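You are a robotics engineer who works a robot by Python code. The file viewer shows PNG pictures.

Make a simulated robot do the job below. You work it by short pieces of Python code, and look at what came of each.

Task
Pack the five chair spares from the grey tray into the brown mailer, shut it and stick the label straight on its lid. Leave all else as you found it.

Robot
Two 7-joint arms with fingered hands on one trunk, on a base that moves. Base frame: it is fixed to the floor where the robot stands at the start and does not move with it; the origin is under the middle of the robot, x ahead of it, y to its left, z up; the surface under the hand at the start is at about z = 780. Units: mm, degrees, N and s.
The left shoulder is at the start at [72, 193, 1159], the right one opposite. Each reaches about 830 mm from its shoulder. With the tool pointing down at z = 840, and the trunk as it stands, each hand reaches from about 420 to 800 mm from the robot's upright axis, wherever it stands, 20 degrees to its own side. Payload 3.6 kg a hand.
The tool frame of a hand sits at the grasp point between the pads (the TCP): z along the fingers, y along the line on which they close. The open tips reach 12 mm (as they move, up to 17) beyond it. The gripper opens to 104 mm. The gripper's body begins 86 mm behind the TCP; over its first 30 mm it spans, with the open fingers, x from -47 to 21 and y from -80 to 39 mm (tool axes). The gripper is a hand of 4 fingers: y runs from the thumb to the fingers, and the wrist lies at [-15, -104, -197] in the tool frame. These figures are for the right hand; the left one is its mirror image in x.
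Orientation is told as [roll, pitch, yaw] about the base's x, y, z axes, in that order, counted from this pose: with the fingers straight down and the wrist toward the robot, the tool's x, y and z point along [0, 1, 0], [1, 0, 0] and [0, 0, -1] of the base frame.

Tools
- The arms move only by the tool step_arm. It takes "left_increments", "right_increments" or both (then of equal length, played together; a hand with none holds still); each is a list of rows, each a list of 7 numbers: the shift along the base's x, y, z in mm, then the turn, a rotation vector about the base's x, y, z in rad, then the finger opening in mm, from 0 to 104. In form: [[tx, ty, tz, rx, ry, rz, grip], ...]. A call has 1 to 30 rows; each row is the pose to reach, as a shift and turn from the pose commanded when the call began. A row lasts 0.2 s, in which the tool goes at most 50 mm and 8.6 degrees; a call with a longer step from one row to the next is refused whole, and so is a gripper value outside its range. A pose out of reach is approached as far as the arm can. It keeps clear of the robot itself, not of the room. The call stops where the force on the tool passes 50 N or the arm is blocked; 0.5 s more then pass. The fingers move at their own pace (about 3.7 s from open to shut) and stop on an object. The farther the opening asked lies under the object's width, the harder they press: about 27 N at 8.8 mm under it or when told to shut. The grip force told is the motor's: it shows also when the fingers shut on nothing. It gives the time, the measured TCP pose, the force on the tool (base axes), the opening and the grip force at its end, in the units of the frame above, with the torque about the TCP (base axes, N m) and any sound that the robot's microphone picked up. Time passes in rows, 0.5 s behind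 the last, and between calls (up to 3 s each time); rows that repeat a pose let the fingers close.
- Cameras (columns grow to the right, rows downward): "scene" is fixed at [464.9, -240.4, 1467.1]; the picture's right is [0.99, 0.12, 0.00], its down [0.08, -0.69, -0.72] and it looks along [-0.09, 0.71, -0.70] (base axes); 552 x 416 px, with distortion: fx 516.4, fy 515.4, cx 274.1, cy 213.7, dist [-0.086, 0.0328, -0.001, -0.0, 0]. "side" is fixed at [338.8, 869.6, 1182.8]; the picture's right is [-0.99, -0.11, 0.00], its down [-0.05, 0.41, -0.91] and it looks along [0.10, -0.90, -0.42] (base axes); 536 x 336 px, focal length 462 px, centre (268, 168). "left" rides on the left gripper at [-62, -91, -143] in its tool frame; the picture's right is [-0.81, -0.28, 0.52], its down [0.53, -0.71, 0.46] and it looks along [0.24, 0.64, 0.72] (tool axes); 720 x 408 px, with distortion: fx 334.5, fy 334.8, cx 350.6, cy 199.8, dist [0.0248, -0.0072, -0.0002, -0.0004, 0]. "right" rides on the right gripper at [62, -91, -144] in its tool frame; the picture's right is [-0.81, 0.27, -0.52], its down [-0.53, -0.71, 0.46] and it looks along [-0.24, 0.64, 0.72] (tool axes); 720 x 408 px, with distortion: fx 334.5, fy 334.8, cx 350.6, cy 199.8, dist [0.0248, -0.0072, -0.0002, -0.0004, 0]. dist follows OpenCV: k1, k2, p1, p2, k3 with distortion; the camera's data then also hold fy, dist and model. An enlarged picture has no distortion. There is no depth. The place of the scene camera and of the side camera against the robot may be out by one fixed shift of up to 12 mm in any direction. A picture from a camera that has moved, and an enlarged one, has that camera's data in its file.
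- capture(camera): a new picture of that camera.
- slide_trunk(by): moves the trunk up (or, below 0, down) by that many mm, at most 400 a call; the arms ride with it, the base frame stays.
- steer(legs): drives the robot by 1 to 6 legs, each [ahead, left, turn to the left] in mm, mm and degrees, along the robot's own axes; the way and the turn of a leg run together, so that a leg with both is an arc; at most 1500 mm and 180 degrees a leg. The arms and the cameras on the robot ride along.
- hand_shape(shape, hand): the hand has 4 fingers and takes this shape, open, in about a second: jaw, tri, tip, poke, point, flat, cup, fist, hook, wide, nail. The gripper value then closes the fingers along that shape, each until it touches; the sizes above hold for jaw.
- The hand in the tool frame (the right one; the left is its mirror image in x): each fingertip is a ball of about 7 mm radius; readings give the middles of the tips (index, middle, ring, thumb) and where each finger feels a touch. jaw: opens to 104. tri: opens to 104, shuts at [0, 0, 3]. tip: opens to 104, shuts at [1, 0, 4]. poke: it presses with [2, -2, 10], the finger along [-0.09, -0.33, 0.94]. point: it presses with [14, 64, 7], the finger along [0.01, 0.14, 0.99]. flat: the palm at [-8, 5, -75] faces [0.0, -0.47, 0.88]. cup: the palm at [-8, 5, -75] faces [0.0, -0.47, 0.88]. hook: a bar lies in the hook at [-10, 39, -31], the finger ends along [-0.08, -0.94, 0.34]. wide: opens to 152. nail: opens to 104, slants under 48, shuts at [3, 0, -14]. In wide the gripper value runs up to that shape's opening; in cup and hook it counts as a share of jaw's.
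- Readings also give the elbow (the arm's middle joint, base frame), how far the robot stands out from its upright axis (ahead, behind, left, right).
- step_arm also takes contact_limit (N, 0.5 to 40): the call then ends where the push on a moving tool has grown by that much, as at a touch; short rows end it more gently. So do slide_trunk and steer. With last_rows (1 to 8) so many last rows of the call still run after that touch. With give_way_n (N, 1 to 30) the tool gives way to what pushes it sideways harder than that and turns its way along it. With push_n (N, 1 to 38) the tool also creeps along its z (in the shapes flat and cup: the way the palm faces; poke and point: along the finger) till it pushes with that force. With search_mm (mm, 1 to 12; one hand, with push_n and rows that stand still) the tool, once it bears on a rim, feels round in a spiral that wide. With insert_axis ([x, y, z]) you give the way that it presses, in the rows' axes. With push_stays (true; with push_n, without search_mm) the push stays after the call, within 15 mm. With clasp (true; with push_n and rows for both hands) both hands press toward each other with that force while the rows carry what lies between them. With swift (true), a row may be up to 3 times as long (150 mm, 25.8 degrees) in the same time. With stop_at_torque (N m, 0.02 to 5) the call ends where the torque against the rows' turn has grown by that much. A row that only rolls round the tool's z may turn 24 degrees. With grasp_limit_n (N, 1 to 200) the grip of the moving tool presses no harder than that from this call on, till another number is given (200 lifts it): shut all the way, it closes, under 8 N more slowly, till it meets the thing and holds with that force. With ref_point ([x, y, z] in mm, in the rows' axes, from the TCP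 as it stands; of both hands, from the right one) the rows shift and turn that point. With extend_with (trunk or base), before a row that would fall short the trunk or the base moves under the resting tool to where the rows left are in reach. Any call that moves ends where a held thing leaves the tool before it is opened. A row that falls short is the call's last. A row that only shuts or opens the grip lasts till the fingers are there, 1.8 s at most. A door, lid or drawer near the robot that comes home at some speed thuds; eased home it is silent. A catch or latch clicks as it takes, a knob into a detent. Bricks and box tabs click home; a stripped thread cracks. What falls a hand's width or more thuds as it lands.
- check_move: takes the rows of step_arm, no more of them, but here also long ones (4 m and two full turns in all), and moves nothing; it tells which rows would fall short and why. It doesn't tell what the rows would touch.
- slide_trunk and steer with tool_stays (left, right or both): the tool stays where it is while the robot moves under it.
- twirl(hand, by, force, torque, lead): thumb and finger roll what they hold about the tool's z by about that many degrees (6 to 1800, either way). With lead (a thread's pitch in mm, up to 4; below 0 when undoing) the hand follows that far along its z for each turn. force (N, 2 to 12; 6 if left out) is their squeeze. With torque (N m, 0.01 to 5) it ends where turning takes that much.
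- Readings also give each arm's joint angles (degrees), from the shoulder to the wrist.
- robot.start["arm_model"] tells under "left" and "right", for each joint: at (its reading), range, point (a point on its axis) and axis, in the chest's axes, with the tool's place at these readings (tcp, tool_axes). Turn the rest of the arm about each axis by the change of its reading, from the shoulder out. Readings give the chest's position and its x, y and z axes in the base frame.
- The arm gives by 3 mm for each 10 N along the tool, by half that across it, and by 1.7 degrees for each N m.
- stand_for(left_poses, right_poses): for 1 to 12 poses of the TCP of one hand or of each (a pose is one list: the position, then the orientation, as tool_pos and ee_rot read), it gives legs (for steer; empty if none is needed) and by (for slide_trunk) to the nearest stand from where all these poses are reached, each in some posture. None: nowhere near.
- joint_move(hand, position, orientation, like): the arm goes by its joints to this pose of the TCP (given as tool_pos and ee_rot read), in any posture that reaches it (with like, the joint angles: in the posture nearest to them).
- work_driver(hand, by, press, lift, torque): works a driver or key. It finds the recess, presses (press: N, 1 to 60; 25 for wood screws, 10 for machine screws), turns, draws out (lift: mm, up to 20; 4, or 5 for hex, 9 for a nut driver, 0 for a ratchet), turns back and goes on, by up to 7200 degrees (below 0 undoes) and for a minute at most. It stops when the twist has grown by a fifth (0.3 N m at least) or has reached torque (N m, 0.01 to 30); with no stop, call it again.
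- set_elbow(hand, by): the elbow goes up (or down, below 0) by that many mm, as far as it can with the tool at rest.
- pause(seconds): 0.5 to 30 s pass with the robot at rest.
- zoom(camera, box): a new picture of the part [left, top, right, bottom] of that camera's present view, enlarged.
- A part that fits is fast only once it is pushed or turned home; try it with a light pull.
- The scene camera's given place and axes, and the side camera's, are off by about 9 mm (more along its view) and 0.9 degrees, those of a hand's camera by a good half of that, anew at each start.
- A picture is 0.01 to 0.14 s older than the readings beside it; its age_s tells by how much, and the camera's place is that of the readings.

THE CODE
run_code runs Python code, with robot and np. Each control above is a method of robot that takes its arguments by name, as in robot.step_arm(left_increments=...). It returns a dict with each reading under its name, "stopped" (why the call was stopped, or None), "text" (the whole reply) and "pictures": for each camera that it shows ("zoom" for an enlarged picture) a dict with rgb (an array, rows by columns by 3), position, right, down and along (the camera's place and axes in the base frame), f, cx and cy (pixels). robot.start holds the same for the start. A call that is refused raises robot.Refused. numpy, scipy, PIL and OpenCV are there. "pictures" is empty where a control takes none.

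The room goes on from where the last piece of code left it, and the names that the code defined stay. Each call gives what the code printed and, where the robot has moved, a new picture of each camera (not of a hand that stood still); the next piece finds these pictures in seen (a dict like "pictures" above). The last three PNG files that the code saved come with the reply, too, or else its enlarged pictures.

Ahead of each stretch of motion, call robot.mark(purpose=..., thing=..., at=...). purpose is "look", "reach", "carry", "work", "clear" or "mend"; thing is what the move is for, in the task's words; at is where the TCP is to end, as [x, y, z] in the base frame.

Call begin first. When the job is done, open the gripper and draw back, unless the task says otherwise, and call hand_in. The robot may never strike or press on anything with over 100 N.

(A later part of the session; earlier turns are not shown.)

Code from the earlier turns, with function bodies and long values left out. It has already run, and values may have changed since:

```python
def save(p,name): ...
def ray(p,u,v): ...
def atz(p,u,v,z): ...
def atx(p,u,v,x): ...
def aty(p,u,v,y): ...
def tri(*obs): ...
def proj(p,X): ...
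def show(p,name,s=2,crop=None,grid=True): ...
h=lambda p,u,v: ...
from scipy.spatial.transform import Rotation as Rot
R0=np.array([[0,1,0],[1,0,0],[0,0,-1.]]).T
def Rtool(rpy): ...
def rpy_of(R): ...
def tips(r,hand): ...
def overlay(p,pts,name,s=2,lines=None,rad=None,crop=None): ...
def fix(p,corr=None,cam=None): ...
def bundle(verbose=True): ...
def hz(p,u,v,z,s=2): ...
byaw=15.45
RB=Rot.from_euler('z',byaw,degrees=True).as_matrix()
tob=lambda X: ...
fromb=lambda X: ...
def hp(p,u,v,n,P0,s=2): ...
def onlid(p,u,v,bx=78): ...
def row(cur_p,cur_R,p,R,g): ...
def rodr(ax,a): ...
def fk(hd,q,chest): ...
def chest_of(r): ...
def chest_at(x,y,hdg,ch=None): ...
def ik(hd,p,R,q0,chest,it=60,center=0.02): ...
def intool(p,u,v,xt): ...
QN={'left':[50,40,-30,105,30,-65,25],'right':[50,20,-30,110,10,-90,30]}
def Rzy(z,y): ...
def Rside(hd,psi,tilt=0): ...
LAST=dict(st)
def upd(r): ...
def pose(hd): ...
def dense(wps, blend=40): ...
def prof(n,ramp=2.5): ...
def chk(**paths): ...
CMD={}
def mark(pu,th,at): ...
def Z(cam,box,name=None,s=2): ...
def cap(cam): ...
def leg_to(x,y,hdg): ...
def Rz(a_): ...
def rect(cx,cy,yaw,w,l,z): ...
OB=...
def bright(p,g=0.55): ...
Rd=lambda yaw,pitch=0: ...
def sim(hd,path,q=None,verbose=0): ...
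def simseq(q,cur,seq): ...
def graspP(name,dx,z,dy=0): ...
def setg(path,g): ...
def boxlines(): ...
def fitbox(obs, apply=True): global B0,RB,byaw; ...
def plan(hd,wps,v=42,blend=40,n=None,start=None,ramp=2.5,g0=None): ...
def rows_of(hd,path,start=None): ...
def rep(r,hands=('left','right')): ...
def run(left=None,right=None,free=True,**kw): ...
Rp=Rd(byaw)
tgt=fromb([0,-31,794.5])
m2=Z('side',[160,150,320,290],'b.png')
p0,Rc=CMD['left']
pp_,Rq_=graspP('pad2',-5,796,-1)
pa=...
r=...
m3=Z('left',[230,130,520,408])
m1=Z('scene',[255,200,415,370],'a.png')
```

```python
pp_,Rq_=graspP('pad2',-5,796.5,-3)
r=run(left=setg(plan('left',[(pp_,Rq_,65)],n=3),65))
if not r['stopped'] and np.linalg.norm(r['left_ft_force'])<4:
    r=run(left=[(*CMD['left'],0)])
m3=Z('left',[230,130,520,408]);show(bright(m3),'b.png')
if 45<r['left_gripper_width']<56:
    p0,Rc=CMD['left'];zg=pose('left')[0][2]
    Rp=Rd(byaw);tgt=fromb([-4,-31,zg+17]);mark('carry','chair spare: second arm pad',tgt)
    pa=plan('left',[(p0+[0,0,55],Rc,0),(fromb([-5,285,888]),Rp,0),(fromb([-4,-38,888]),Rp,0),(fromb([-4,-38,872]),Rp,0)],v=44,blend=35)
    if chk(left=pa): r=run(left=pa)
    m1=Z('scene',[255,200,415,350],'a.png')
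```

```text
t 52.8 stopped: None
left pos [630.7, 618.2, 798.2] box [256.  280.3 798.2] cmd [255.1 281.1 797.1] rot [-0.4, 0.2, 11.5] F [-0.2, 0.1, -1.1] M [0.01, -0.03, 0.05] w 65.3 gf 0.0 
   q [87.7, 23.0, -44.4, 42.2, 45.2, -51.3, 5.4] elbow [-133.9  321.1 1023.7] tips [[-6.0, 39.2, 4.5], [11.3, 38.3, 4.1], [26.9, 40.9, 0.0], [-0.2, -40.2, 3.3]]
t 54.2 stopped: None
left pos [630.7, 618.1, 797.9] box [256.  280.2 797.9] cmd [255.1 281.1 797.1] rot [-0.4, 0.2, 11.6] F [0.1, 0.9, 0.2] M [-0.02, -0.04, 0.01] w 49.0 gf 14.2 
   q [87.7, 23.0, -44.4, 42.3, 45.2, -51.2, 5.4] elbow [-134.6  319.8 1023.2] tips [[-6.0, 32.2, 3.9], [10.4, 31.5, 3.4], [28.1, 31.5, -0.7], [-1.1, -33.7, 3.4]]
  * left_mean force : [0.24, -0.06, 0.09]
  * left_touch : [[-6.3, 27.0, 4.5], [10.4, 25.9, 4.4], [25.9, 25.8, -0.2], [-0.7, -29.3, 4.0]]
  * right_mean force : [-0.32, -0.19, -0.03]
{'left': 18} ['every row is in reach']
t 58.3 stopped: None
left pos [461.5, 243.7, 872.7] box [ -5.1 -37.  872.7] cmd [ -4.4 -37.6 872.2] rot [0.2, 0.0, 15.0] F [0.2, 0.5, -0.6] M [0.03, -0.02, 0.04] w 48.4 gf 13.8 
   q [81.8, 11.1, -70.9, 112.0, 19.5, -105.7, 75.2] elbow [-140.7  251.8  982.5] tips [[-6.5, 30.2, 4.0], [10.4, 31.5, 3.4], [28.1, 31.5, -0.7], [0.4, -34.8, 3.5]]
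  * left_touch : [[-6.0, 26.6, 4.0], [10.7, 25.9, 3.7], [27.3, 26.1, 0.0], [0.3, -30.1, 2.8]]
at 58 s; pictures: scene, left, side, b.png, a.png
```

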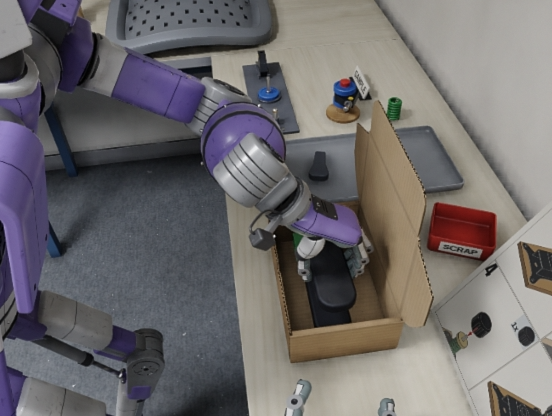

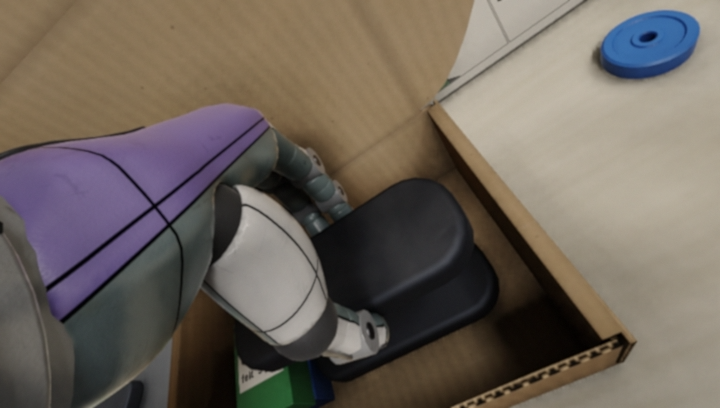

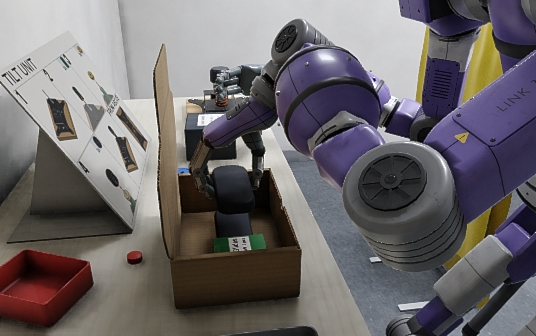

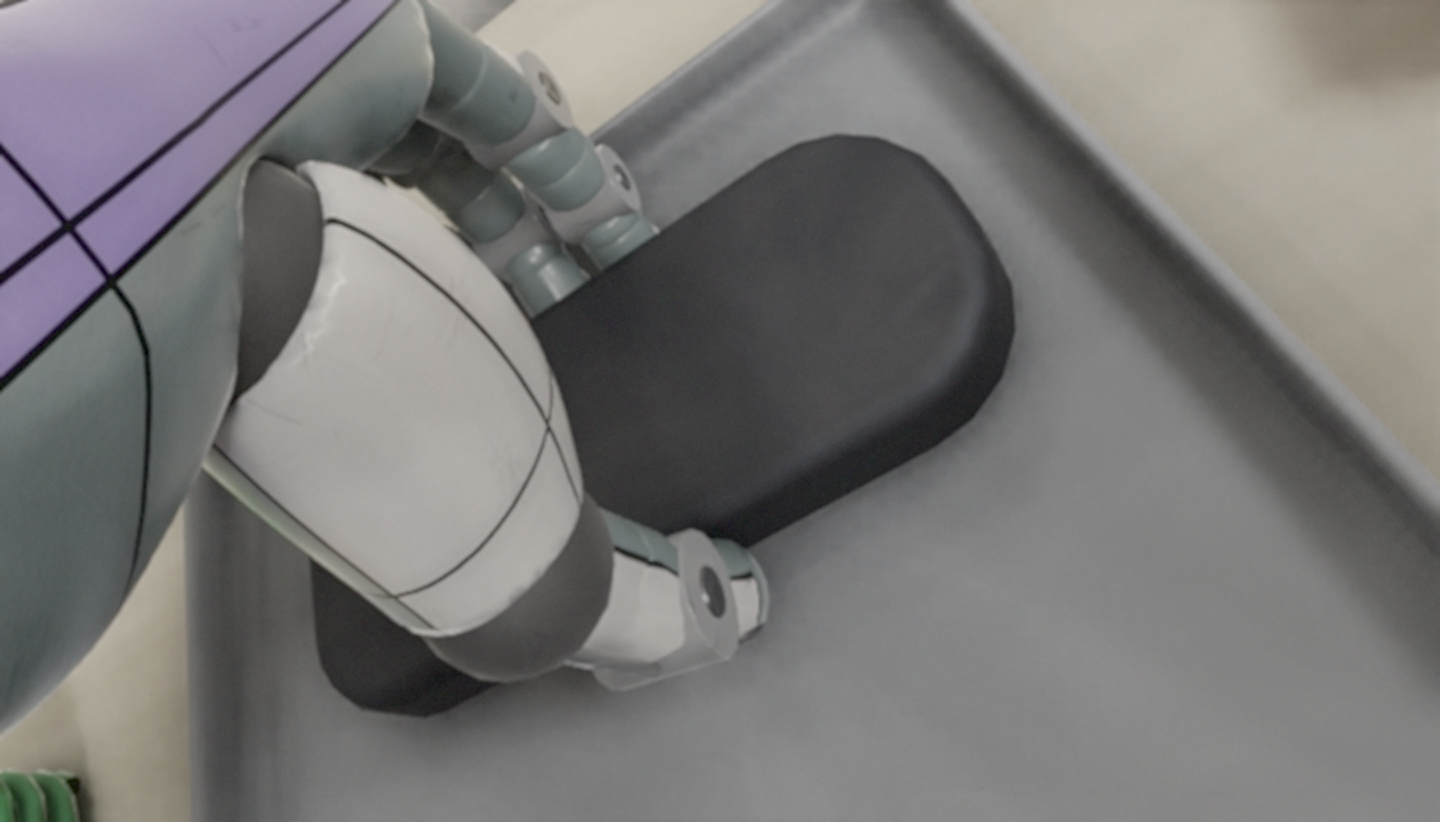

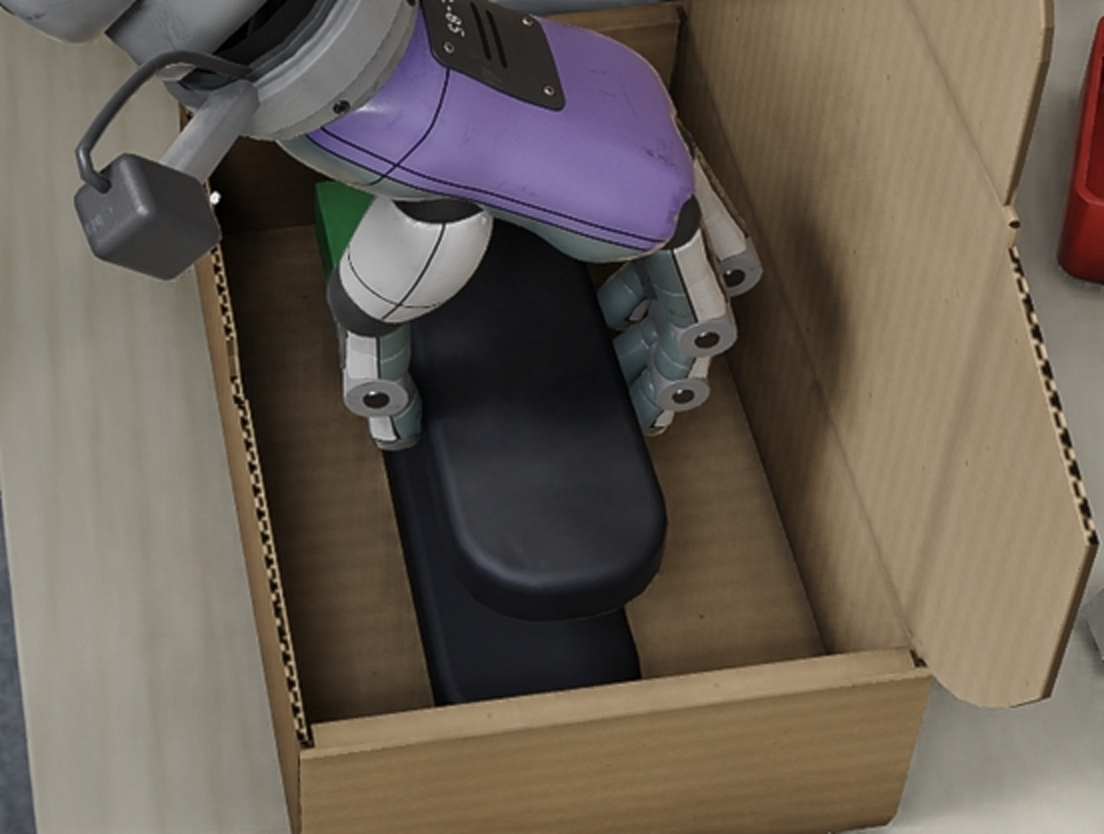

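```python
pa=plan('left',[(fromb([-4,-37,828]),Rp,0),(fromb([-4,-33,820]),Rp,0)],v=20,blend=6)
r=run(left=pa)
if not r['stopped']:
    r=run(left=plan('left',[(fromb([-4,-31.5,809]),Rp,0)],n=4,ramp=0.5),contact_limit=2.5)
if r['left_tool_pos'][2]<817:
    p0,Rc=CMD['left'];zpad2=r['left_tool_pos'][2]
    mark('clear','chair spare: second arm pad',p0+[0,0,70])
    r=run(left=[(p0,Rc,65)])
    pv_,Rv_=graspP('lever',5,796.5,-1);print(tob(pv_))
    mark('reach','chair spare: lever paddle',pv_)
    pa=plan('left',[(p0+[0,0,78],Rc,65),(fromb([5,170,890]),Rd(9),44),(pv_+[0,0,75],Rv_,44),(pv_+[0,0,18],Rv_,44)],v=44,blend=35)
    if chk(left=pa): r=run(left=pa)
    m3=Z('left',[260,170,480,380]);overlay(bright(fix(m3)),None,'b.png',lines=[rect(*OB['lever'][:5],z) for z in (783,797)])
m1=Z('scene',[255,200,415,370],'a.png')
```

```text
t 59.5 stopped: None
left pos [463.1, 247.9, 820.3] box [ -2.5 -33.3 820.3] cmd [ -3.5 -33.1 820.1] rot [0.1, 0.1, 15.5] F [-0.1, -0.2, -1.2] M [0.03, -0.01, -0.05] w 48.4 gf 13.5 
   q [77.1, 12.6, -74.0, 108.2, 14.5, -98.9, 76.0] elbow [-161.1  260.9  957.4] tips [[-6.5, 30.2, 4.0], [10.4, 31.5, 3.4], [28.1, 31.5, -0.7], [0.4, -34.8, 3.5]]
  * left_touch : [[-6.2, 26.8, 4.5], [11.4, 25.8, 3.3], [26.7, 25.5, -0.2], [0.1, -29.9, 3.1]]
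t 60.7 stopped: stopped in row 4 (left hand): the force on the tool changed by as much as was asked; the commanded pose now lies on the row's line, as far along as the tool got
left pos [461.1, 247.9, 815.6] box [ -4.4 -32.8 815.6] cmd [ -4.4 -32.8 815.6] rot [0.1, 0.1, 15.4] F [0.2, -0.4, 1.0] M [-0.02, 0.04, -0.01] w 48.5 gf 13.9 
   q [77.4, 13.0, -75.0, 108.1, 14.6, -98.2, 76.9] elbow [-163.2  258.5  955.4] tips [[-6.5, 30.2, 4.0], [10.4, 31.5, 3.4], [28.1, 31.5, -0.7], [0.8, -35.0, 3.0]]
  * left_touch : [[-5.3, 26.8, 4.0], [10.7, 25.7, 4.5], [26.4, 25.8, 0.5], [1.1, -30.8, 2.3]]
t 62.1 stopped: None
left pos [461.2, 248.0, 815.5] box [ -4.3 -32.8 815.5] cmd [ -4.4 -32.8 815.6] rot [0.1, 0.1, 15.5] F [-1.1, 0.2, -0.6] M [-0.01, 0.0, 0.01] w 64.8 gf 0.0 
   q [77.4, 13.0, -75.0, 108.1, 14.6, -98.3, 76.9] elbow [-163.2  258.5  955.4] tips [[-6.3, 39.4, 3.6], [11.6, 38.4, 4.6], [28.2, 40.3, -0.2], [-0.3, -41.8, 2.9]]
  * left_mean force : [-0.08, 0.09, 0.12]
  * right_mean force : [0.02, -0.03, 0.11]
[ 48.5 305.2 796.5]
{'left': 14} ['every row is in reach']
t 65.3 stopped: None
left pos [424.4, 588.4, 814.0] box [ 49.1 305.4 814. ] cmd [ 48.7 305.3 814.3] rot [-0.5, 0.0, 1.7] F [-1.0, 0.8, -1.1] M [0.01, 0.05, 0.0] w 44.4 gf 0.1 
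   q [65.9, 65.7, -52.6, 108.1, 50.6, -50.6, 29.7] elbow [-295.3  490.2 1050.5] tips [[-5.6, 29.1, 4.1], [11.4, 29.7, 4.1], [28.5, 30.0, 0.1], [1.0, -29.6, 2.1]]
at 65 s; pictures: scene, left, side, b.png, a.png
```

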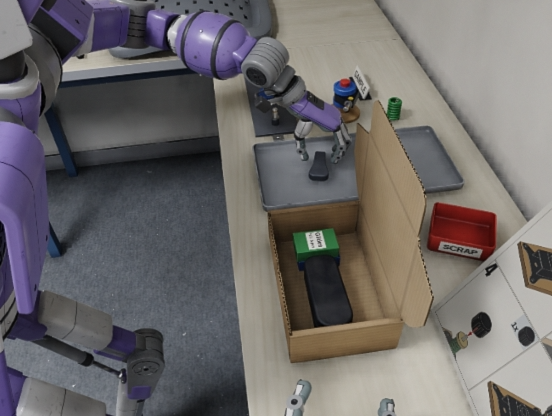

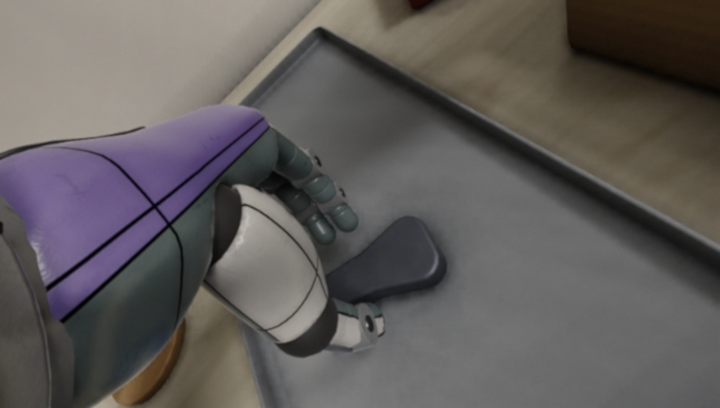

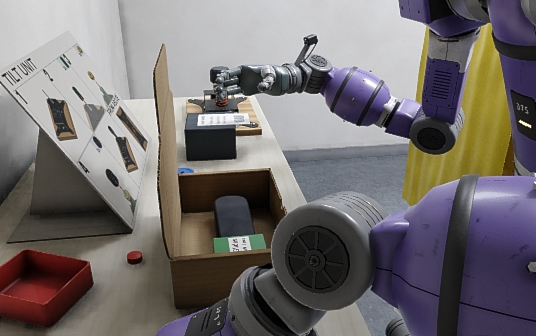

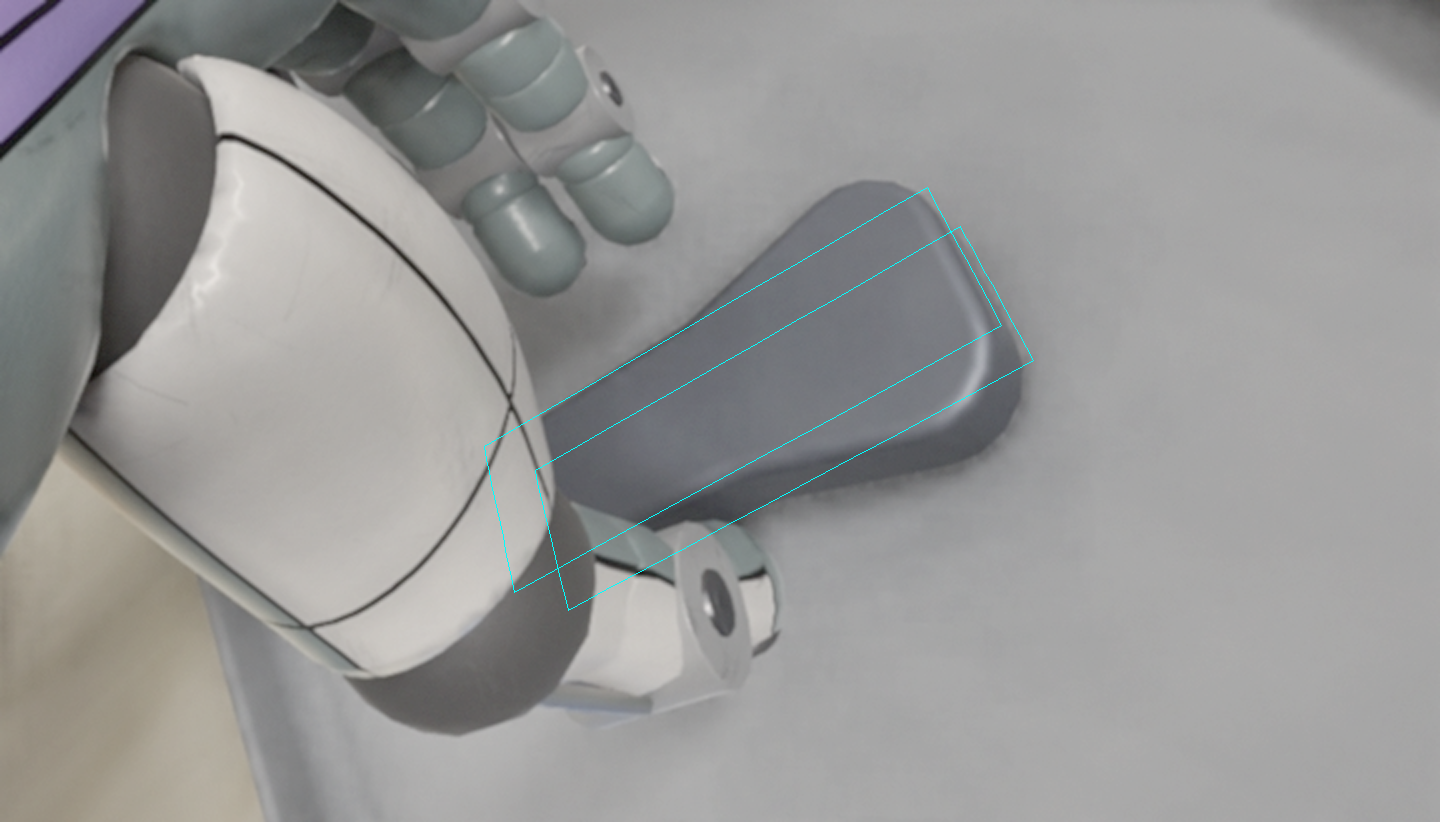

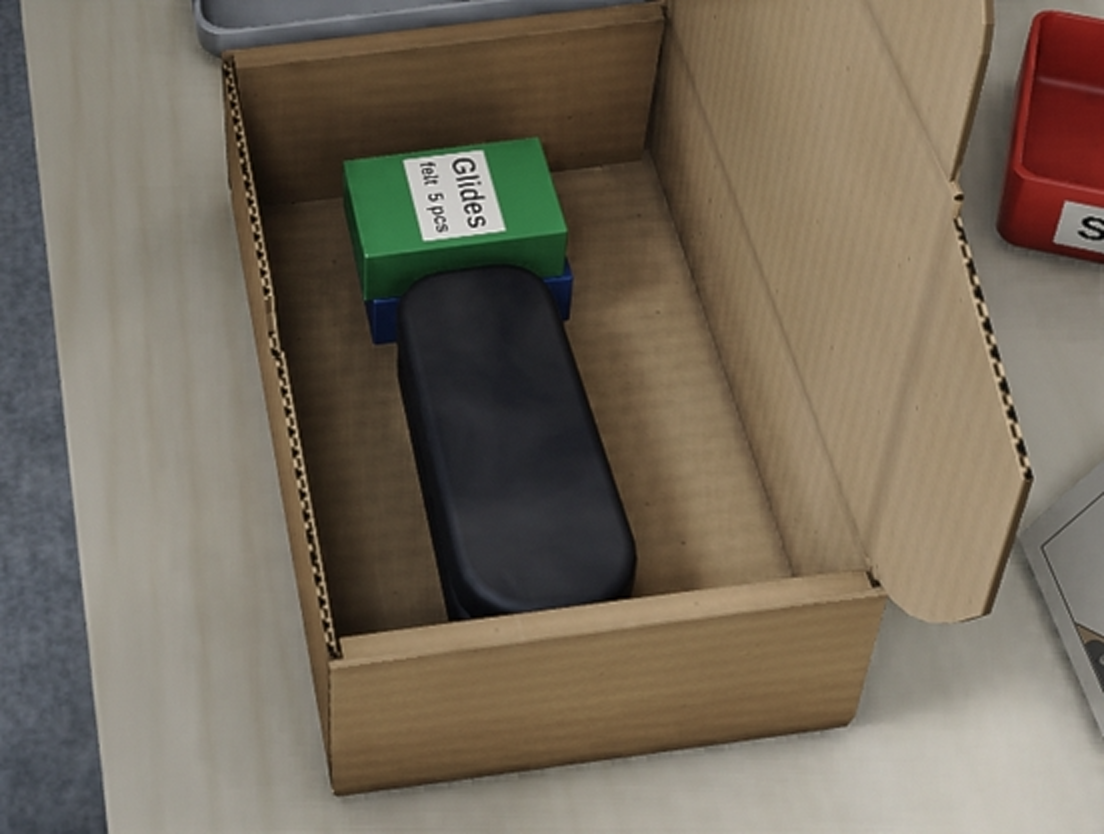

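```python
pv_,Rv_=graspP('lever',6,796,0.5)
r=run(left=plan('left',[(pv_,Rv_,38)],n=3))
if not r['stopped'] and np.linalg.norm(r['left_ft_force'])<4:
    r=run(left=[(*CMD['left'],0)],grasp_limit_n=9)
if 14<r['left_gripper_width']<28:
    p0,Rc=CMD['left'];zg=pose('left')[0][2]
    Rp=Rd(byaw);tgt=fromb([-4,-10,zg+37.5]);mark('carry','chair spare: lever paddle',tgt)
    pa=plan('left',[(p0+[0,0,55],Rc,0),(fromb([0,205,890]),Rd(10),0),(fromb([-4,-10,888]),Rp,0),(tgt+[0,0,8],Rp,0)],v=44,blend=30)
    if chk(left=pa):
        r=run(left=pa)
        if not r['stopped']:
            r=run(left=plan('left',[(tgt-[0,0,5],Rp,0)],n=4,ramp=0.5),contact_limit=2)
m1=Z('scene',[255,200,415,350],'a.png');m2=Z('side',[160,140,320,280],'b.png')
```

```text
t 66.4 stopped: None
left pos [424.6, 587.5, 795.5] box [ 49.1 304.5 795.5] cmd [ 49.8 305.3 795.8] rot [-0.3, 0.0, 1.2] F [-0.6, -0.3, 2.4] M [-0.02, -0.02, -0.04] w 38.8 gf 0.1 
   q [64.6, 64.3, -53.2, 105.8, 49.4, -48.5, 28.7] elbow [-295.2  488.3 1042.2] tips [[-6.1, 25.4, 3.7], [11.1, 26.4, 4.8], [27.8, 27.3, -0.3], [0.0, -25.9, 2.4]]
  * left_touch : [[-10.3, 26.9, 11.7], [7.5, 24.3, 12.0], None, [-4.8, -29.3, 12.9]]
t 67.6 stopped: None
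left pos [425.1, 588.7, 796.4] box [ 49.9 305.5 796.4] cmd [ 49.8 305.3 795.8] rot [0.1, 0.0, 1.2] F [-0.5, 0.7, 2.5] M [-0.02, -0.05, 0.0] w 26.7 gf 8.9 
   q [64.6, 64.3, -53.2, 106.0, 48.9, -48.8, 28.9] elbow [-295.2  488.3 1042.2] tips [[-6.2, 19.6, 3.6], [10.2, 19.3, 3.9], [27.4, 16.8, 0.1], [-0.8, -22.6, 3.2]]
  * left_mean force : [-0.06, -0.22, 3.02]
  * left_touch : [[-7.8, 17.4, 6.0], [9.9, 13.2, 4.4], [27.1, 10.1, -0.2], [-1.0, -16.6, 3.0]]
  * right_mean force : [0.02, 0.13, -0.04]
{'left': 13} ['every row is in reach']
t 70.7 stopped: None
left pos [454.4, 270.4, 840.0] box [ -5.   -9.4 840. ] cmd [ -4.4  -9.8 841.2] rot [0.2, -0.1, 14.8] F [0.2, 0.7, -0.5] M [0.0, 0.01, 0.01] w 24.3 gf 6.5 
   q [78.1, 16.6, -71.7, 113.6, 17.2, -100.9, 74.3] elbow [-157.1  277.3  965. ] tips [[-6.2, 19.6, 3.6], [10.7, 18.3, 4.4], [26.7, 16.3, -0.2], [-0.3, -23.3, 3.0]]
  * left_touch : [[-6.0, 15.6, 3.5], [10.4, 12.5, 3.8], [27.4, 10.1, -1.1], [-0.2, -17.5, 3.1]]
t 71.9 stopped: stopped in row 4 (left hand): the force on the tool changed by as much as was asked; the commanded pose now lies on the row's line, as far along as the tool got
left pos [456.4, 269.8, 834.5] box [ -3.2 -10.5 834.5] cmd [ -3.2 -10.5 834.5] rot [0.0, -0.3, 15.1] F [0.4, -0.3, -0.9] M [0.01, -0.04, -0.02] w 25.9 gf 6.8 
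   q [77.5, 16.6, -71.9, 113.3, 16.3, -100.2, 74.6] elbow [-164.5  279.1  960.6] tips [[-6.2, 19.6, 3.6], [10.7, 18.3, 4.4], [26.7, 16.3, -0.2], [-0.3, -23.3, 3.0]]
  * left_touch : [[-7.1, 15.4, 3.9], [9.5, 12.7, 3.8], [26.5, 9.7, -0.7], [-1.2, -17.2, 3.1]]
at 72 s; pictures: scene, left, side, a.png, b.png
```

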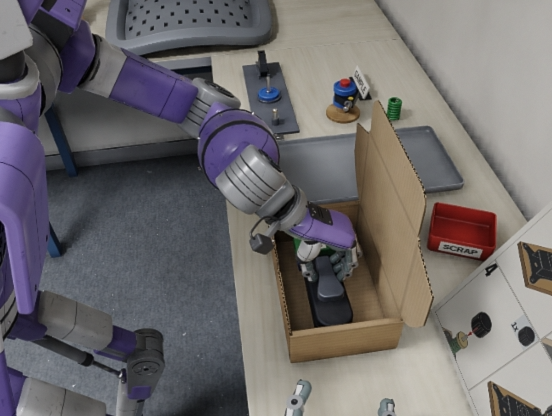

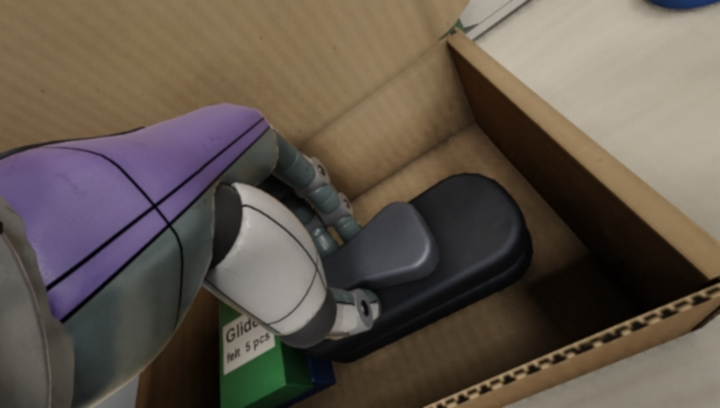

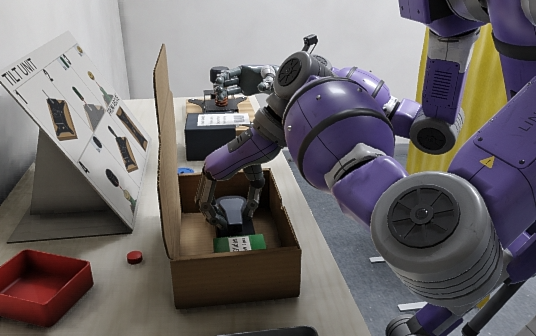

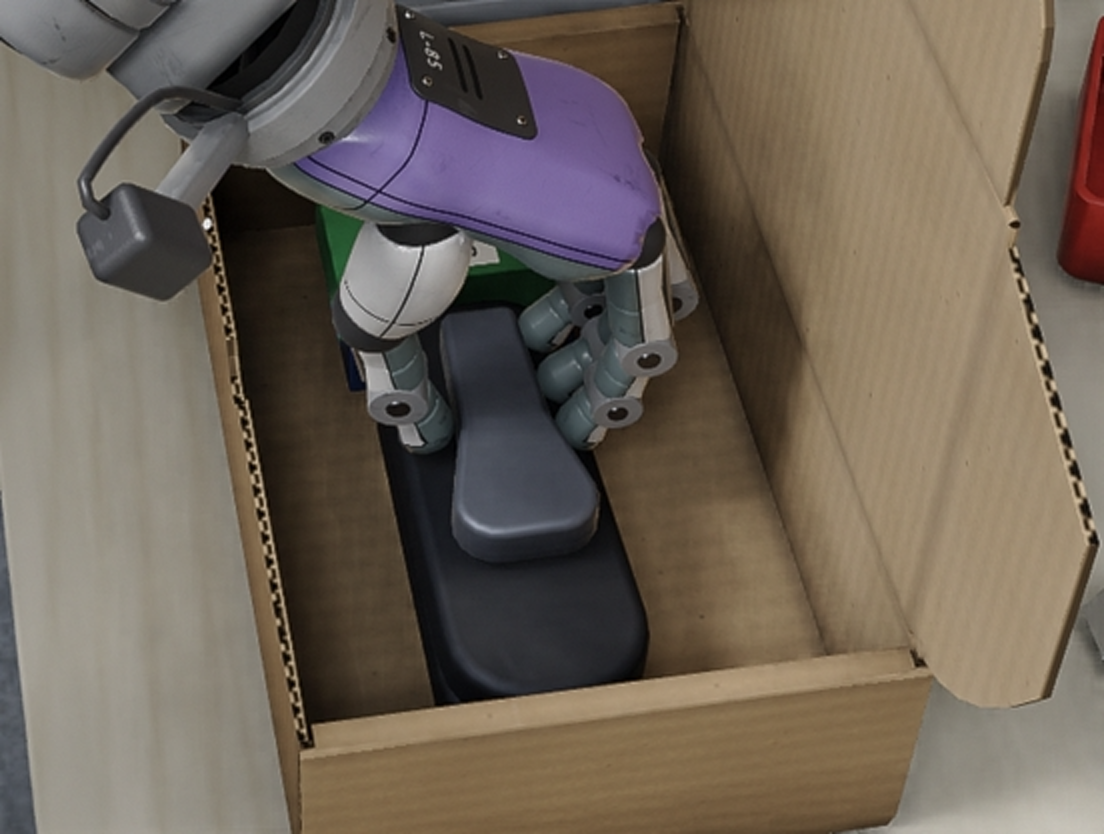

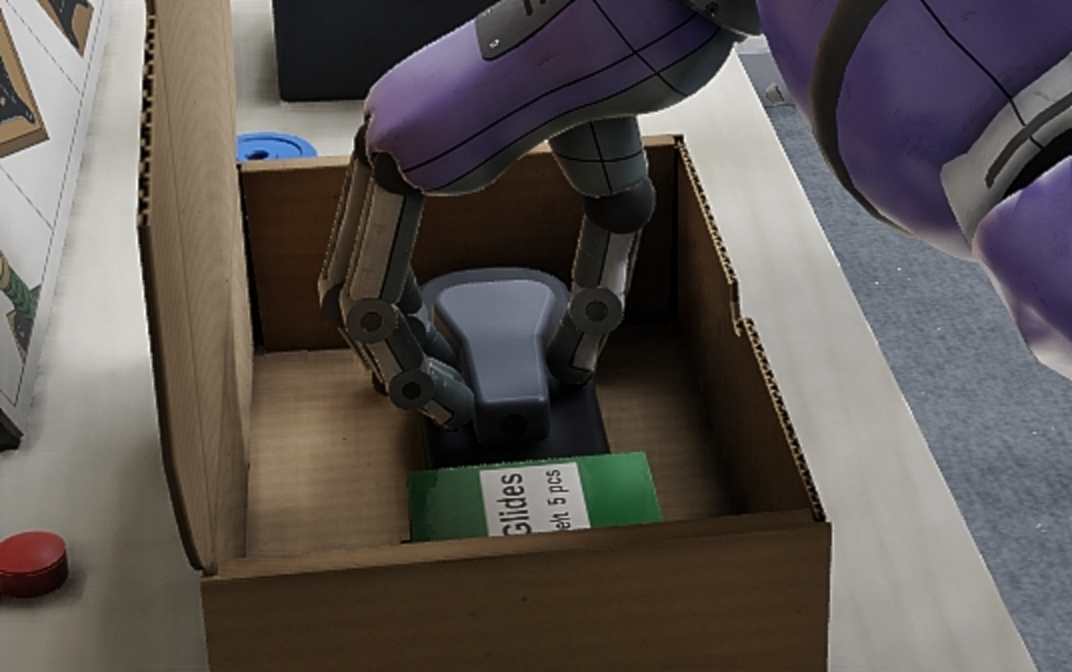

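```python
TL,RL=pose('left')
print('ring',[intool(m2,*q,36) for q in [(410,390),(371,321)]],'thumb',[intool(m2,596,310,9),intool(m2,618,205,0)])
print('index',[intool(m1,*q,-14) for q in [(617,413),(650,360)]],'mid',[intool(m1,*q,3) for q in [(675,301)]],'thumb',intool(m1,397,410,-9))
HX,HZ,LL,WY=78.5,856.,155.,112.4
def Ry(a_): return Rot.from_euler('y',a_,degrees=True).as_matrix()
def Rx(a_): return Rot.from_euler('x',a_,degrees=True).as_matrix()
def lidpt(s,y,th,out=0): return np.array([HX,0,HZ])+Ry(-th)@np.array([out,y,s])
def wingpose(hd,phi,th,beta,s=114,w=43,tau=47,back=0):
    sg=1 if hd=='left' else -1
    Rw=Ry(-th)@Rz(sg*phi)
    P=lidpt(s,sg*WY,th)+Rw@np.array([0,sg*w,0])
    t=np.radians(tau);R=Rw@Rzy([0,-sg*np.cos(t),-np.sin(t)],[1,0,0])
    P=P-R[:,2]*back
    R=R@Rx(beta)
    return fromb(P-R[:,2]*3.5+R[:,1]*0.7),RB@R
for hd in('left','right'):
    q=QN[hd]
    for phi,th,be in [(0,0,-12),(48,5,3),(96,15,20),(96,47,20)]:
        p,R=wingpose(hd,phi,th,be);q,ep,eo,P=ik(hd,p,R,q,chest_of(LAST));print(hd,phi,th,tob(p),rpy_of(R).round(),q.round(),round(ep),'elbow',tob(P[3]).round(),'wrist',tob(P[5]).round())
p0,Rc=CMD['left']
def both(f): return {hd:f(hd) for hd in('left','right')}
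pre=both(lambda hd:wingpose(hd,0,0,-12,back=45))
Lw=[(p0+[0,0,60],Rc,45),(fromb([-10,190,985]),Rot.from_matrix([Rc,pre['left'][1]]).mean([1,2]).as_matrix(),45),(*pre['left'],45)]
Rw_=[(*CMD['right'],45),(*CMD['right'],45),(*pre['right'],45)]
sch=[(0,0,-12),(24,2,-4),(48,5,4),(72,10,12),(96,15,20),(96,30,20),(96,47,20)]
print(robot.check_move(left_increments=rows_of('left',Lw+[(*wingpose('left',*s_),45) for s_ in sch]),right_increments=rows_of('right',Rw_+[(*wingpose('right',*s_),45) for s_ in sch]))['text'])
```

```text
ring [array([ 36. ,  28.3, -12.9]), array([ 36. ,  38.5, -36.9])] thumb [array([  9. , -30.2, -20.4]), array([ -0. , -38.3, -51.5])]
index [array([-14. ,  27.9, -11. ]), array([-14. ,  35.7, -32.5])] mid [array([  3. ,  46.7, -35.5])] thumb [ -9.  -33.2 -18.5]
left 0 0 [ 78.5 157.8 972.6] [-44.  -9.  23.] [ 50.  37. -11. 121.  48. -65.  53.] 0 elbow [-282.  398.  932.] wrist [ -65.  286. 1088.]
left 48 5 [ 35.4 143.4 969.2] [-47.  -1.  61.] [ 44.  18. -21. 140.  -3. -95.  87.] 0 elbow [-294.  304.  877.] wrist [-150.  173. 1091.]
left 96 15 [  4.9 109.5 956.6] [-60.  12.  94.] [ 30.  -8. -34. 136. -52. -94. 110.] 0 elbow [-365.  154.  854.] wrist [-187.   62. 1062.]
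left 96 47 [-37.2 109.5 902.3] [-91.   4.  89.] [  9.   8. -39. 122. -88. -59. 169.] 0 elbow [-483.  238.  858.] wrist [-256.   62.  890.]
right 0 0 [  78.5 -157.8  972.6] [44. -9.  7.] [ 46.  29.   5. 118.  52. -74.  38.] 0 elbow [-288. -320.  906.] wrist [ -65. -286. 1088.]
right 48 5 [  35.4 -143.4  969.2] [ 47.  -1. -31.] [ 39.  17.  -6. 141.   4. -92.  78.] 0 elbow [-315. -255.  869.] wrist [-150. -173. 1091.]
right 96 15 [   4.9 -109.5  956.6] [ 60.  12. -63.] [ 28.  -5. -25. 141. -44. -92. 106.] 0 elbow [-372. -128.  849.] wrist [-187.  -62. 1062.]
right 96 47 [ -37.2 -109.5  902.3] [ 91.   4. -59.] [  1.   4. -25. 127. -87. -46. 169.] 0 elbow [-519. -181.  871.] wrist [-256.  -62.  890.]
right hand would fall short: row 7 (row 7: joint 4 at its end (1 is at the shoulder); short by 10.0 mm and 6.0 degrees; another posture of the arm reaches the last pose; with extend_with the robot looks for a place from which the rows are in reach)
left fingertips at the last pose, as now bent (base frame): [[396.0, 398.0, 908.0], [396.0, 395.0, 891.0], [392.0, 391.0, 875.0], [394.0, 354.0, 905.0]]
right fingertips at the last pose, as now bent (base frame): [[475.0, 131.0, 904.0], [474.0, 133.0, 888.0], [471.0, 131.0, 871.0], [430.0, 204.0, 905.0]]
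at 72 s; pictures: scene, side
```

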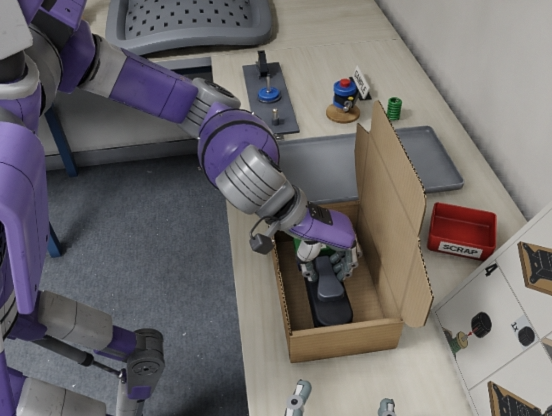

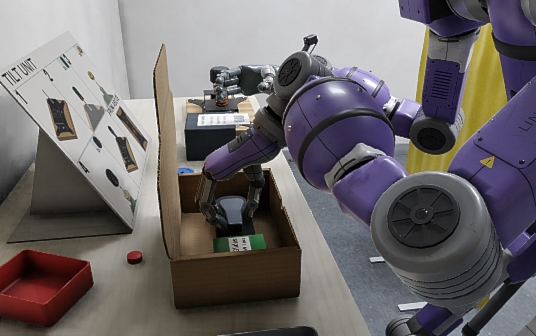

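```python
def sched(u):
    # u 0..1 folds the side flaps, 1..2 tilts the lid
    if u<=1: return 97*u, 14*u*u, np.interp(u,[0,0.25,0.6,1],[-12,-10,10,34])
    return np.interp(u,[1,1.7,2],[97,96,92]), 14+33*(u-1), np.interp(u,[1,2],[34,31])
for hd in('left','right'):
    q=QN[hd]
    for u in np.linspace(0,2,9):
        p,R=wingpose(hd,*sched(u));q,ep,eo,P=ik(hd,p,R,q,chest_of(LAST),it=25);print(hd,np.round(sched(u)),tob(p),q.round(),round(ep),'elbow',tob(P[3]).round(),'wrist',tob(P[5]).round())
us=np.linspace(0,2,13)
print(robot.check_move(left_increments=rows_of('left',Lw+[(*wingpose('left',*sched(u)),45) for u in us]),right_increments=rows_of('right',Rw_+[(*wingpose('right',*sched(u)),45) for u in us]))['text'])
# sphere model of a hand
def handsph(hd,g):
    t=(g-26)/78.
    A={'i':(-6,[(19.6,3.6),(28,-11),(35.7,-32.5),(31,-79)],[(58,4),(52,-11),(43,-34),(31,-79)],[7.5,8.5,9,10]),
       'm':(11,[(19.5,4),(33,-9),(46.7,-35.5),(37,-86)],[(59,4),(65,-12),(63,-40),(37,-86)],[7.5,8.5,9,10]),
       'r':(28,[(19.5,0),(30,-13),(39,-37),(31,-82)],[(60,0),(61,-17),(55,-43),(31,-82)],[7.5,8.5,9,10]),
       't':(0,[(-22,3),(-31.5,-19),(-38,-50),(-31,-87)],[(-59.5,2),(-54,-17),(-41,-48),(-31,-87)],[8.5,9,13,16])}
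    S=[]
    for k,(x,a0,a1,rr) in A.items():
        J=np.array(a0)*(1-t)+np.array(a1)*t
        if k=='m': J[1:3,0]+=4*np.sin(np.pi*np.clip(t,0,1))
        for i in range(3):
            for f_ in (0,.33,.66): S.append([x,*(J[i]*(1-f_)+J[i+1]*f_),rr[i]*(1-f_)+rr[i+1]*f_])
    for x in(-6,12,32):
        for y,z in[(30,-85),(10,-95),(-10,-103),(-30,-112),(-50,-125)]:S.append([x,y,z,16])
    S+=[[15,-65,-150,40],[15,-104,-197,55],[-62,-95,-148,20]]
    S=np.array(S,float)
    if hd=='right':S[:,0]*=-1
    return S
def sph(hd,w):
    S=handsph(hd,w[2]);return tob(np.array(w[0])+S[:,:3]@w[1].T),S[:,3]
from matplotlib.path import Path as MP
```

```text
left [  0.   0. -12.] [ 78.5 157.8 972.6] [ 50.  36. -11. 121.  48. -66.  52.] 0 elbow [-281.  394.  929.] wrist [ -65.  286. 1088.]
left [ 24.   1. -10.] [ 58.1 153.9 972.3] [ 45.  27. -15. 135.  14. -81.  76.] 0 elbow [-293.  353.  898.] wrist [-123.  217. 1088.]
left [48.  4.  4.] [ 38.1 143.2 970.3] [ 46.  19. -20. 139.   0. -98.  88.] 0 elbow [-283.  306.  882.] wrist [-142.  176. 1099.]
left [73.  8. 19.] [ 20.4 127.5 965.3] [  41.    7.  -23.  141.  -15. -102.   96.] 0 elbow [-305.  244.  861.] wrist [-163.  142. 1092.]
left [97. 14. 34.] [  7.1 109.5 957.6] [ 31.  -1. -26. 142. -29. -93. 110.] 0 elbow [-362.  196.  849.] wrist [-189.  113. 1066.]
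left [97. 22. 33.] [ -6.8 109.7 946.3] [ 21.   3. -29. 143. -36. -76. 117.] 0 elbow [-418.  216.  846.] wrist [-216.  112. 1025.]
left [96. 30. 32.] [-18.9 110.  933.1] [ 11.   5. -29. 140. -45. -59. 127.] 0 elbow [-470.  226.  854.] wrist [-237.  110.  981.]
left [95. 39. 32.] [-29.  110.7 918.3] [  2.   2. -26. 134. -59. -40. 138.] 0 elbow [-515.  211.  868.] wrist [-252.  110.  935.]
left [92. 47. 31.] [-36.9 113.2 902.3] [ -4.  -4. -18. 127. -84. -20. 161.] 0 elbow [-543.  182.  883.] wrist [-260.  120.  887.]
right [  0.   0. -12.] [  78.5 -157.8  972.6] [ 46.  25.   7. 118.  51. -77.  36.] 0 elbow [-284. -305.  900.] wrist [ -65. -286. 1088.]
right [ 24.   1. -10.] [  58.1 -153.9  972.3] [ 40.  19.   2. 135.  20. -82.  59.] 0 elbow [-311. -272.  875.] wrist [-123. -217. 1088.]
right [48.  4.  4.] [  38.1 -143.2  970.3] [ 41.  13.  -4. 140.   5. -96.  74.] 0 elbow [-304. -238.  867.] wrist [-142. -176. 1099.]
right [73.  8. 19.] [  20.4 -127.5  965.3] [ 37.   5.  -9. 144.  -9. -99.  86.] 0 elbow [-322. -190.  855.] wrist [-163. -142. 1092.]
right [97. 14. 34.] [   7.1 -109.5  957.6] [ 28.  -3. -14. 144. -22. -89. 101.] 8 elbow [-372. -145.  848.] wrist [-182. -109. 1063.]
right [97. 22. 33.] [  -6.8 -109.7  946.3] [ 16.   1. -17. 144. -27. -69. 110.] 9 elbow [-438. -167.  849.] wrist [-210. -106. 1017.]
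right [96. 30. 32.] [ -18.9 -110.   933.1] [  6.   3. -16. 143. -33. -52. 118.] 0 elbow [-492. -178.  861.] wrist [-237. -110.  981.]
right [95. 39. 32.] [ -29.  -110.7  918.3] [ -2.  -1. -13. 138. -43. -31. 127.] 0 elbow [-532. -157.  877.] wrist [-252. -110.  935.]
right [92. 47. 31.] [ -36.9 -113.2  902.3] [ -7. -11.  -4. 130. -51.  -6. 130.] 0 elbow [-549. -107.  893.] wrist [-260. -120.  887.]
right hand would fall short: row 9, 10, 11, 12, 13, 14, 15, 16 (row 9: joint 4 at its end (1 is at the shoulder); short by 8.0 mm and 5.0 degrees; another posture of the arm reaches the last pose; with extend_with the robot looks for a place from which the rows are in reach)
left fingertips at the last pose, as now bent (base frame): [[400.0, 400.0, 909.0], [399.0, 397.0, 892.0], [395.0, 396.0, 876.0], [388.0, 358.0, 904.0]]
right fingertips at the last pose, as now bent (base frame): [[483.0, 135.0, 907.0], [483.0, 135.0, 890.0], [481.0, 132.0, 874.0], [423.0, 195.0, 902.0]]
Traceback (most recent call last):
  File "code38", line 33, in <module>
    from matplotlib.path import Path as MP
ModuleNotFoundError: No module named 'matplotlib'
at 72 s; pictures: scene, side
```

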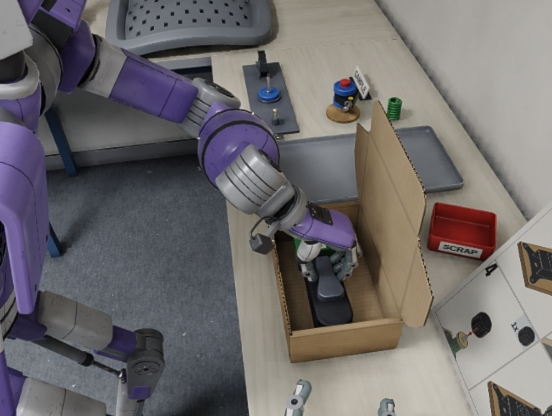

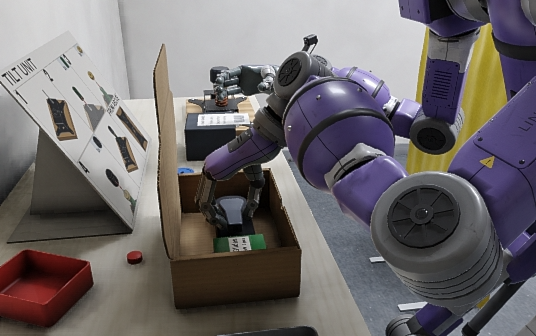

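```python
def Rfw(pitch,yaw=0,roll=0): return RB@Rz(yaw)@Rx(roll)@Ry(pitch)@R0
for base in [(-545,-10),(-570,-10)]:
    B=fromb([base[0],base[1],0]);ch=chest_at(B[0],B[1],byaw);print(base,B)
    for hd in('left','right'):
        q=QN[hd]
        for u in np.linspace(0,2,9):
            p,R=wingpose(hd,*sched(u));q,ep,eo,P=ik(hd,p,R,q,ch,it=25)
            if u in(0,.5,1,1.5,2):print(' ',hd,np.round(sched(u)),q.round(),round(ep),'elbow',tob(P[3]).round())
    for pb,pi,ya in [((-100,-40,975),-50,10),((-100,-40,910),-60,10),((-95,-30,850),-62,5),((-66,-398,855),-90,-3),((-66,-398,900),-85,-3),((-42,0,892),-72,0)]:
        q,ep,eo,P=ik('right',fromb(pb),Rfw(pi,ya),q,ch);print('  ',pb,q.round(),round(ep),'elbow',tob(P[3]).round(),'wrist',tob(P[5]).round())
```

```text
(-545, -10) [-66.7 128.7   0. ]
  left [  0.   0. -12.] [ 60.  34. -12. 101.  54. -62.  40.] 0 elbow [-311.  351.  951.]
  left [48.  4.  4.] [ 54.  22. -16. 124.   9. -88.  85.] 0 elbow [-325.  290.  905.]
  left [97. 14. 34.] [ 42.   4. -17. 130. -16. -89. 111.] 0 elbow [-377.  195.  861.]
  left [96. 30. 32.] [ 23.   5. -18. 131. -31. -58. 121.] 0 elbow [-477.  199.  847.]
  left [92. 47. 31.] [ 10.  -6.  -8. 120. -52. -16. 134.] 0 elbow [-547.  142.  858.]
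  right [  0.   0. -12.] [ 59.  18.  -1. 102.  44. -73.  32.] 0 elbow [-299. -302.  918.]
  right [48.  4.  4.] [ 51.   6. -10. 123.  -2. -90.  72.] 0 elbow [-327. -232.  883.]
  right [97. 14. 34.] [ 40.  -4. -17. 129. -23. -87. 106.] 0 elbow [-384. -173.  860.]
  right [96. 30. 32.] [ 23.   2. -21. 129. -35. -58. 122.] 0 elbow [-476. -203.  846.]
  right [92. 47. 31.] [ 10.  -8. -11. 119. -61. -17. 140.] 0 elbow [-546. -154.  859.]
   (-100, -40, 975) [ 33.  22. -47. 144. -40. -64.  45.] 2 elbow [-432. -304.  865.] wrist [-311.  -91. 1019.]
   (-100, -40, 910) [ 20.  24. -44. 130. -72. -41.  74.] 0 elbow [-499. -313.  867.] wrist [-317.  -94.  918.]
   (-95, -30, 850) [ 19.  19. -47. 115. -93. -45.  93.] 0 elbow [-504. -285.  858.] wrist [-316.  -64.  850.]
   (-66, -398, 855) [  31.   56.  -51.   79. -108.  -86.  163.] 0 elbow [-447. -452.  969.] wrist [-264. -403.  750.]
   (-66, -398, 900) [ 28.  68. -49.  96. -99. -81. 155.] 0 elbow [-456. -485. 1021.] wrist [-272. -402.  813.]
   (-42, 0, 892) [ 39.  16. -61. 104. -92. -63.  95.] 0 elbow [-402. -268.  861.] wrist [-262.  -15.  854.]
(-570, -10) [-90.8 122.2   0. ]
  left [  0.   0. -12.] [ 65.  32. -14.  94.  55. -61.  37.] 0 elbow [-318.  340.  958.]
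  left [48.  4.  4.] [ 57.  20. -16. 118.   9. -86.  84.] 0 elbow [-335.  283.  911.]
  left [97. 14. 34.] [ 45.   4. -16. 125. -15. -87. 111.] 0 elbow [-384.  194.  868.]
  left [96. 30. 32.] [ 27.   5. -18. 126. -29. -58. 121.] 0 elbow [-478.  197.  847.]
  left [92. 47. 31.] [ 15.  -6.  -8. 116. -51. -17. 133.] 0 elbow [-546.  145.  852.]
  right [  0.   0. -12.] [ 63.  17.  -2.  96.  44. -72.  30.] 0 elbow [-306. -296.  928.]
  right [48.  4.  4.] [ 55.   6.  -9. 118.  -1. -87.  72.] 0 elbow [-337. -229.  891.]
  right [97. 14. 34.] [ 44.  -4. -16. 124. -21. -86. 107.] 0 elbow [-390. -175.  866.]
  right [96. 30. 32.] [ 28.   1. -20. 125. -34. -58. 122.] 0 elbow [-477. -201.  847.]
  right [92. 47. 31.] [ 15.  -8. -11. 115. -59. -19. 138.] 0 elbow [-545. -157.  853.]
   (-100, -40, 975) [ 39.  24. -47. 141. -36. -65.  48.] 0 elbow [-427. -314.  874.] wrist [-312.  -93. 1022.]
   (-100, -40, 910) [ 25.  25. -45. 127. -68. -43.  74.] 0 elbow [-494. -317.  867.] wrist [-317.  -94.  918.]
   (-95, -30, 850) [ 24.  19. -48. 112. -89. -45.  93.] 0 elbow [-504. -285.  857.] wrist [-316.  -64.  850.]
   (-66, -398, 855) [  37.   55.  -54.   75. -107.  -84.  164.] 0 elbow [-454. -446.  965.] wrist [-264. -403.  750.]
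   (-66, -398, 900) [ 35.  66. -53.  92. -98. -78. 156.] 0 elbow [-465. -480. 1014.] wrist [-272. -402.  813.]
   (-42, 0, 892) [ 44.  16. -63. 100. -89. -63.  97.] 0 elbow [-403. -267.  867.] wrist [-262.  -15.  854.]
at 72 s; pictures: none, as the robot has not moved
```

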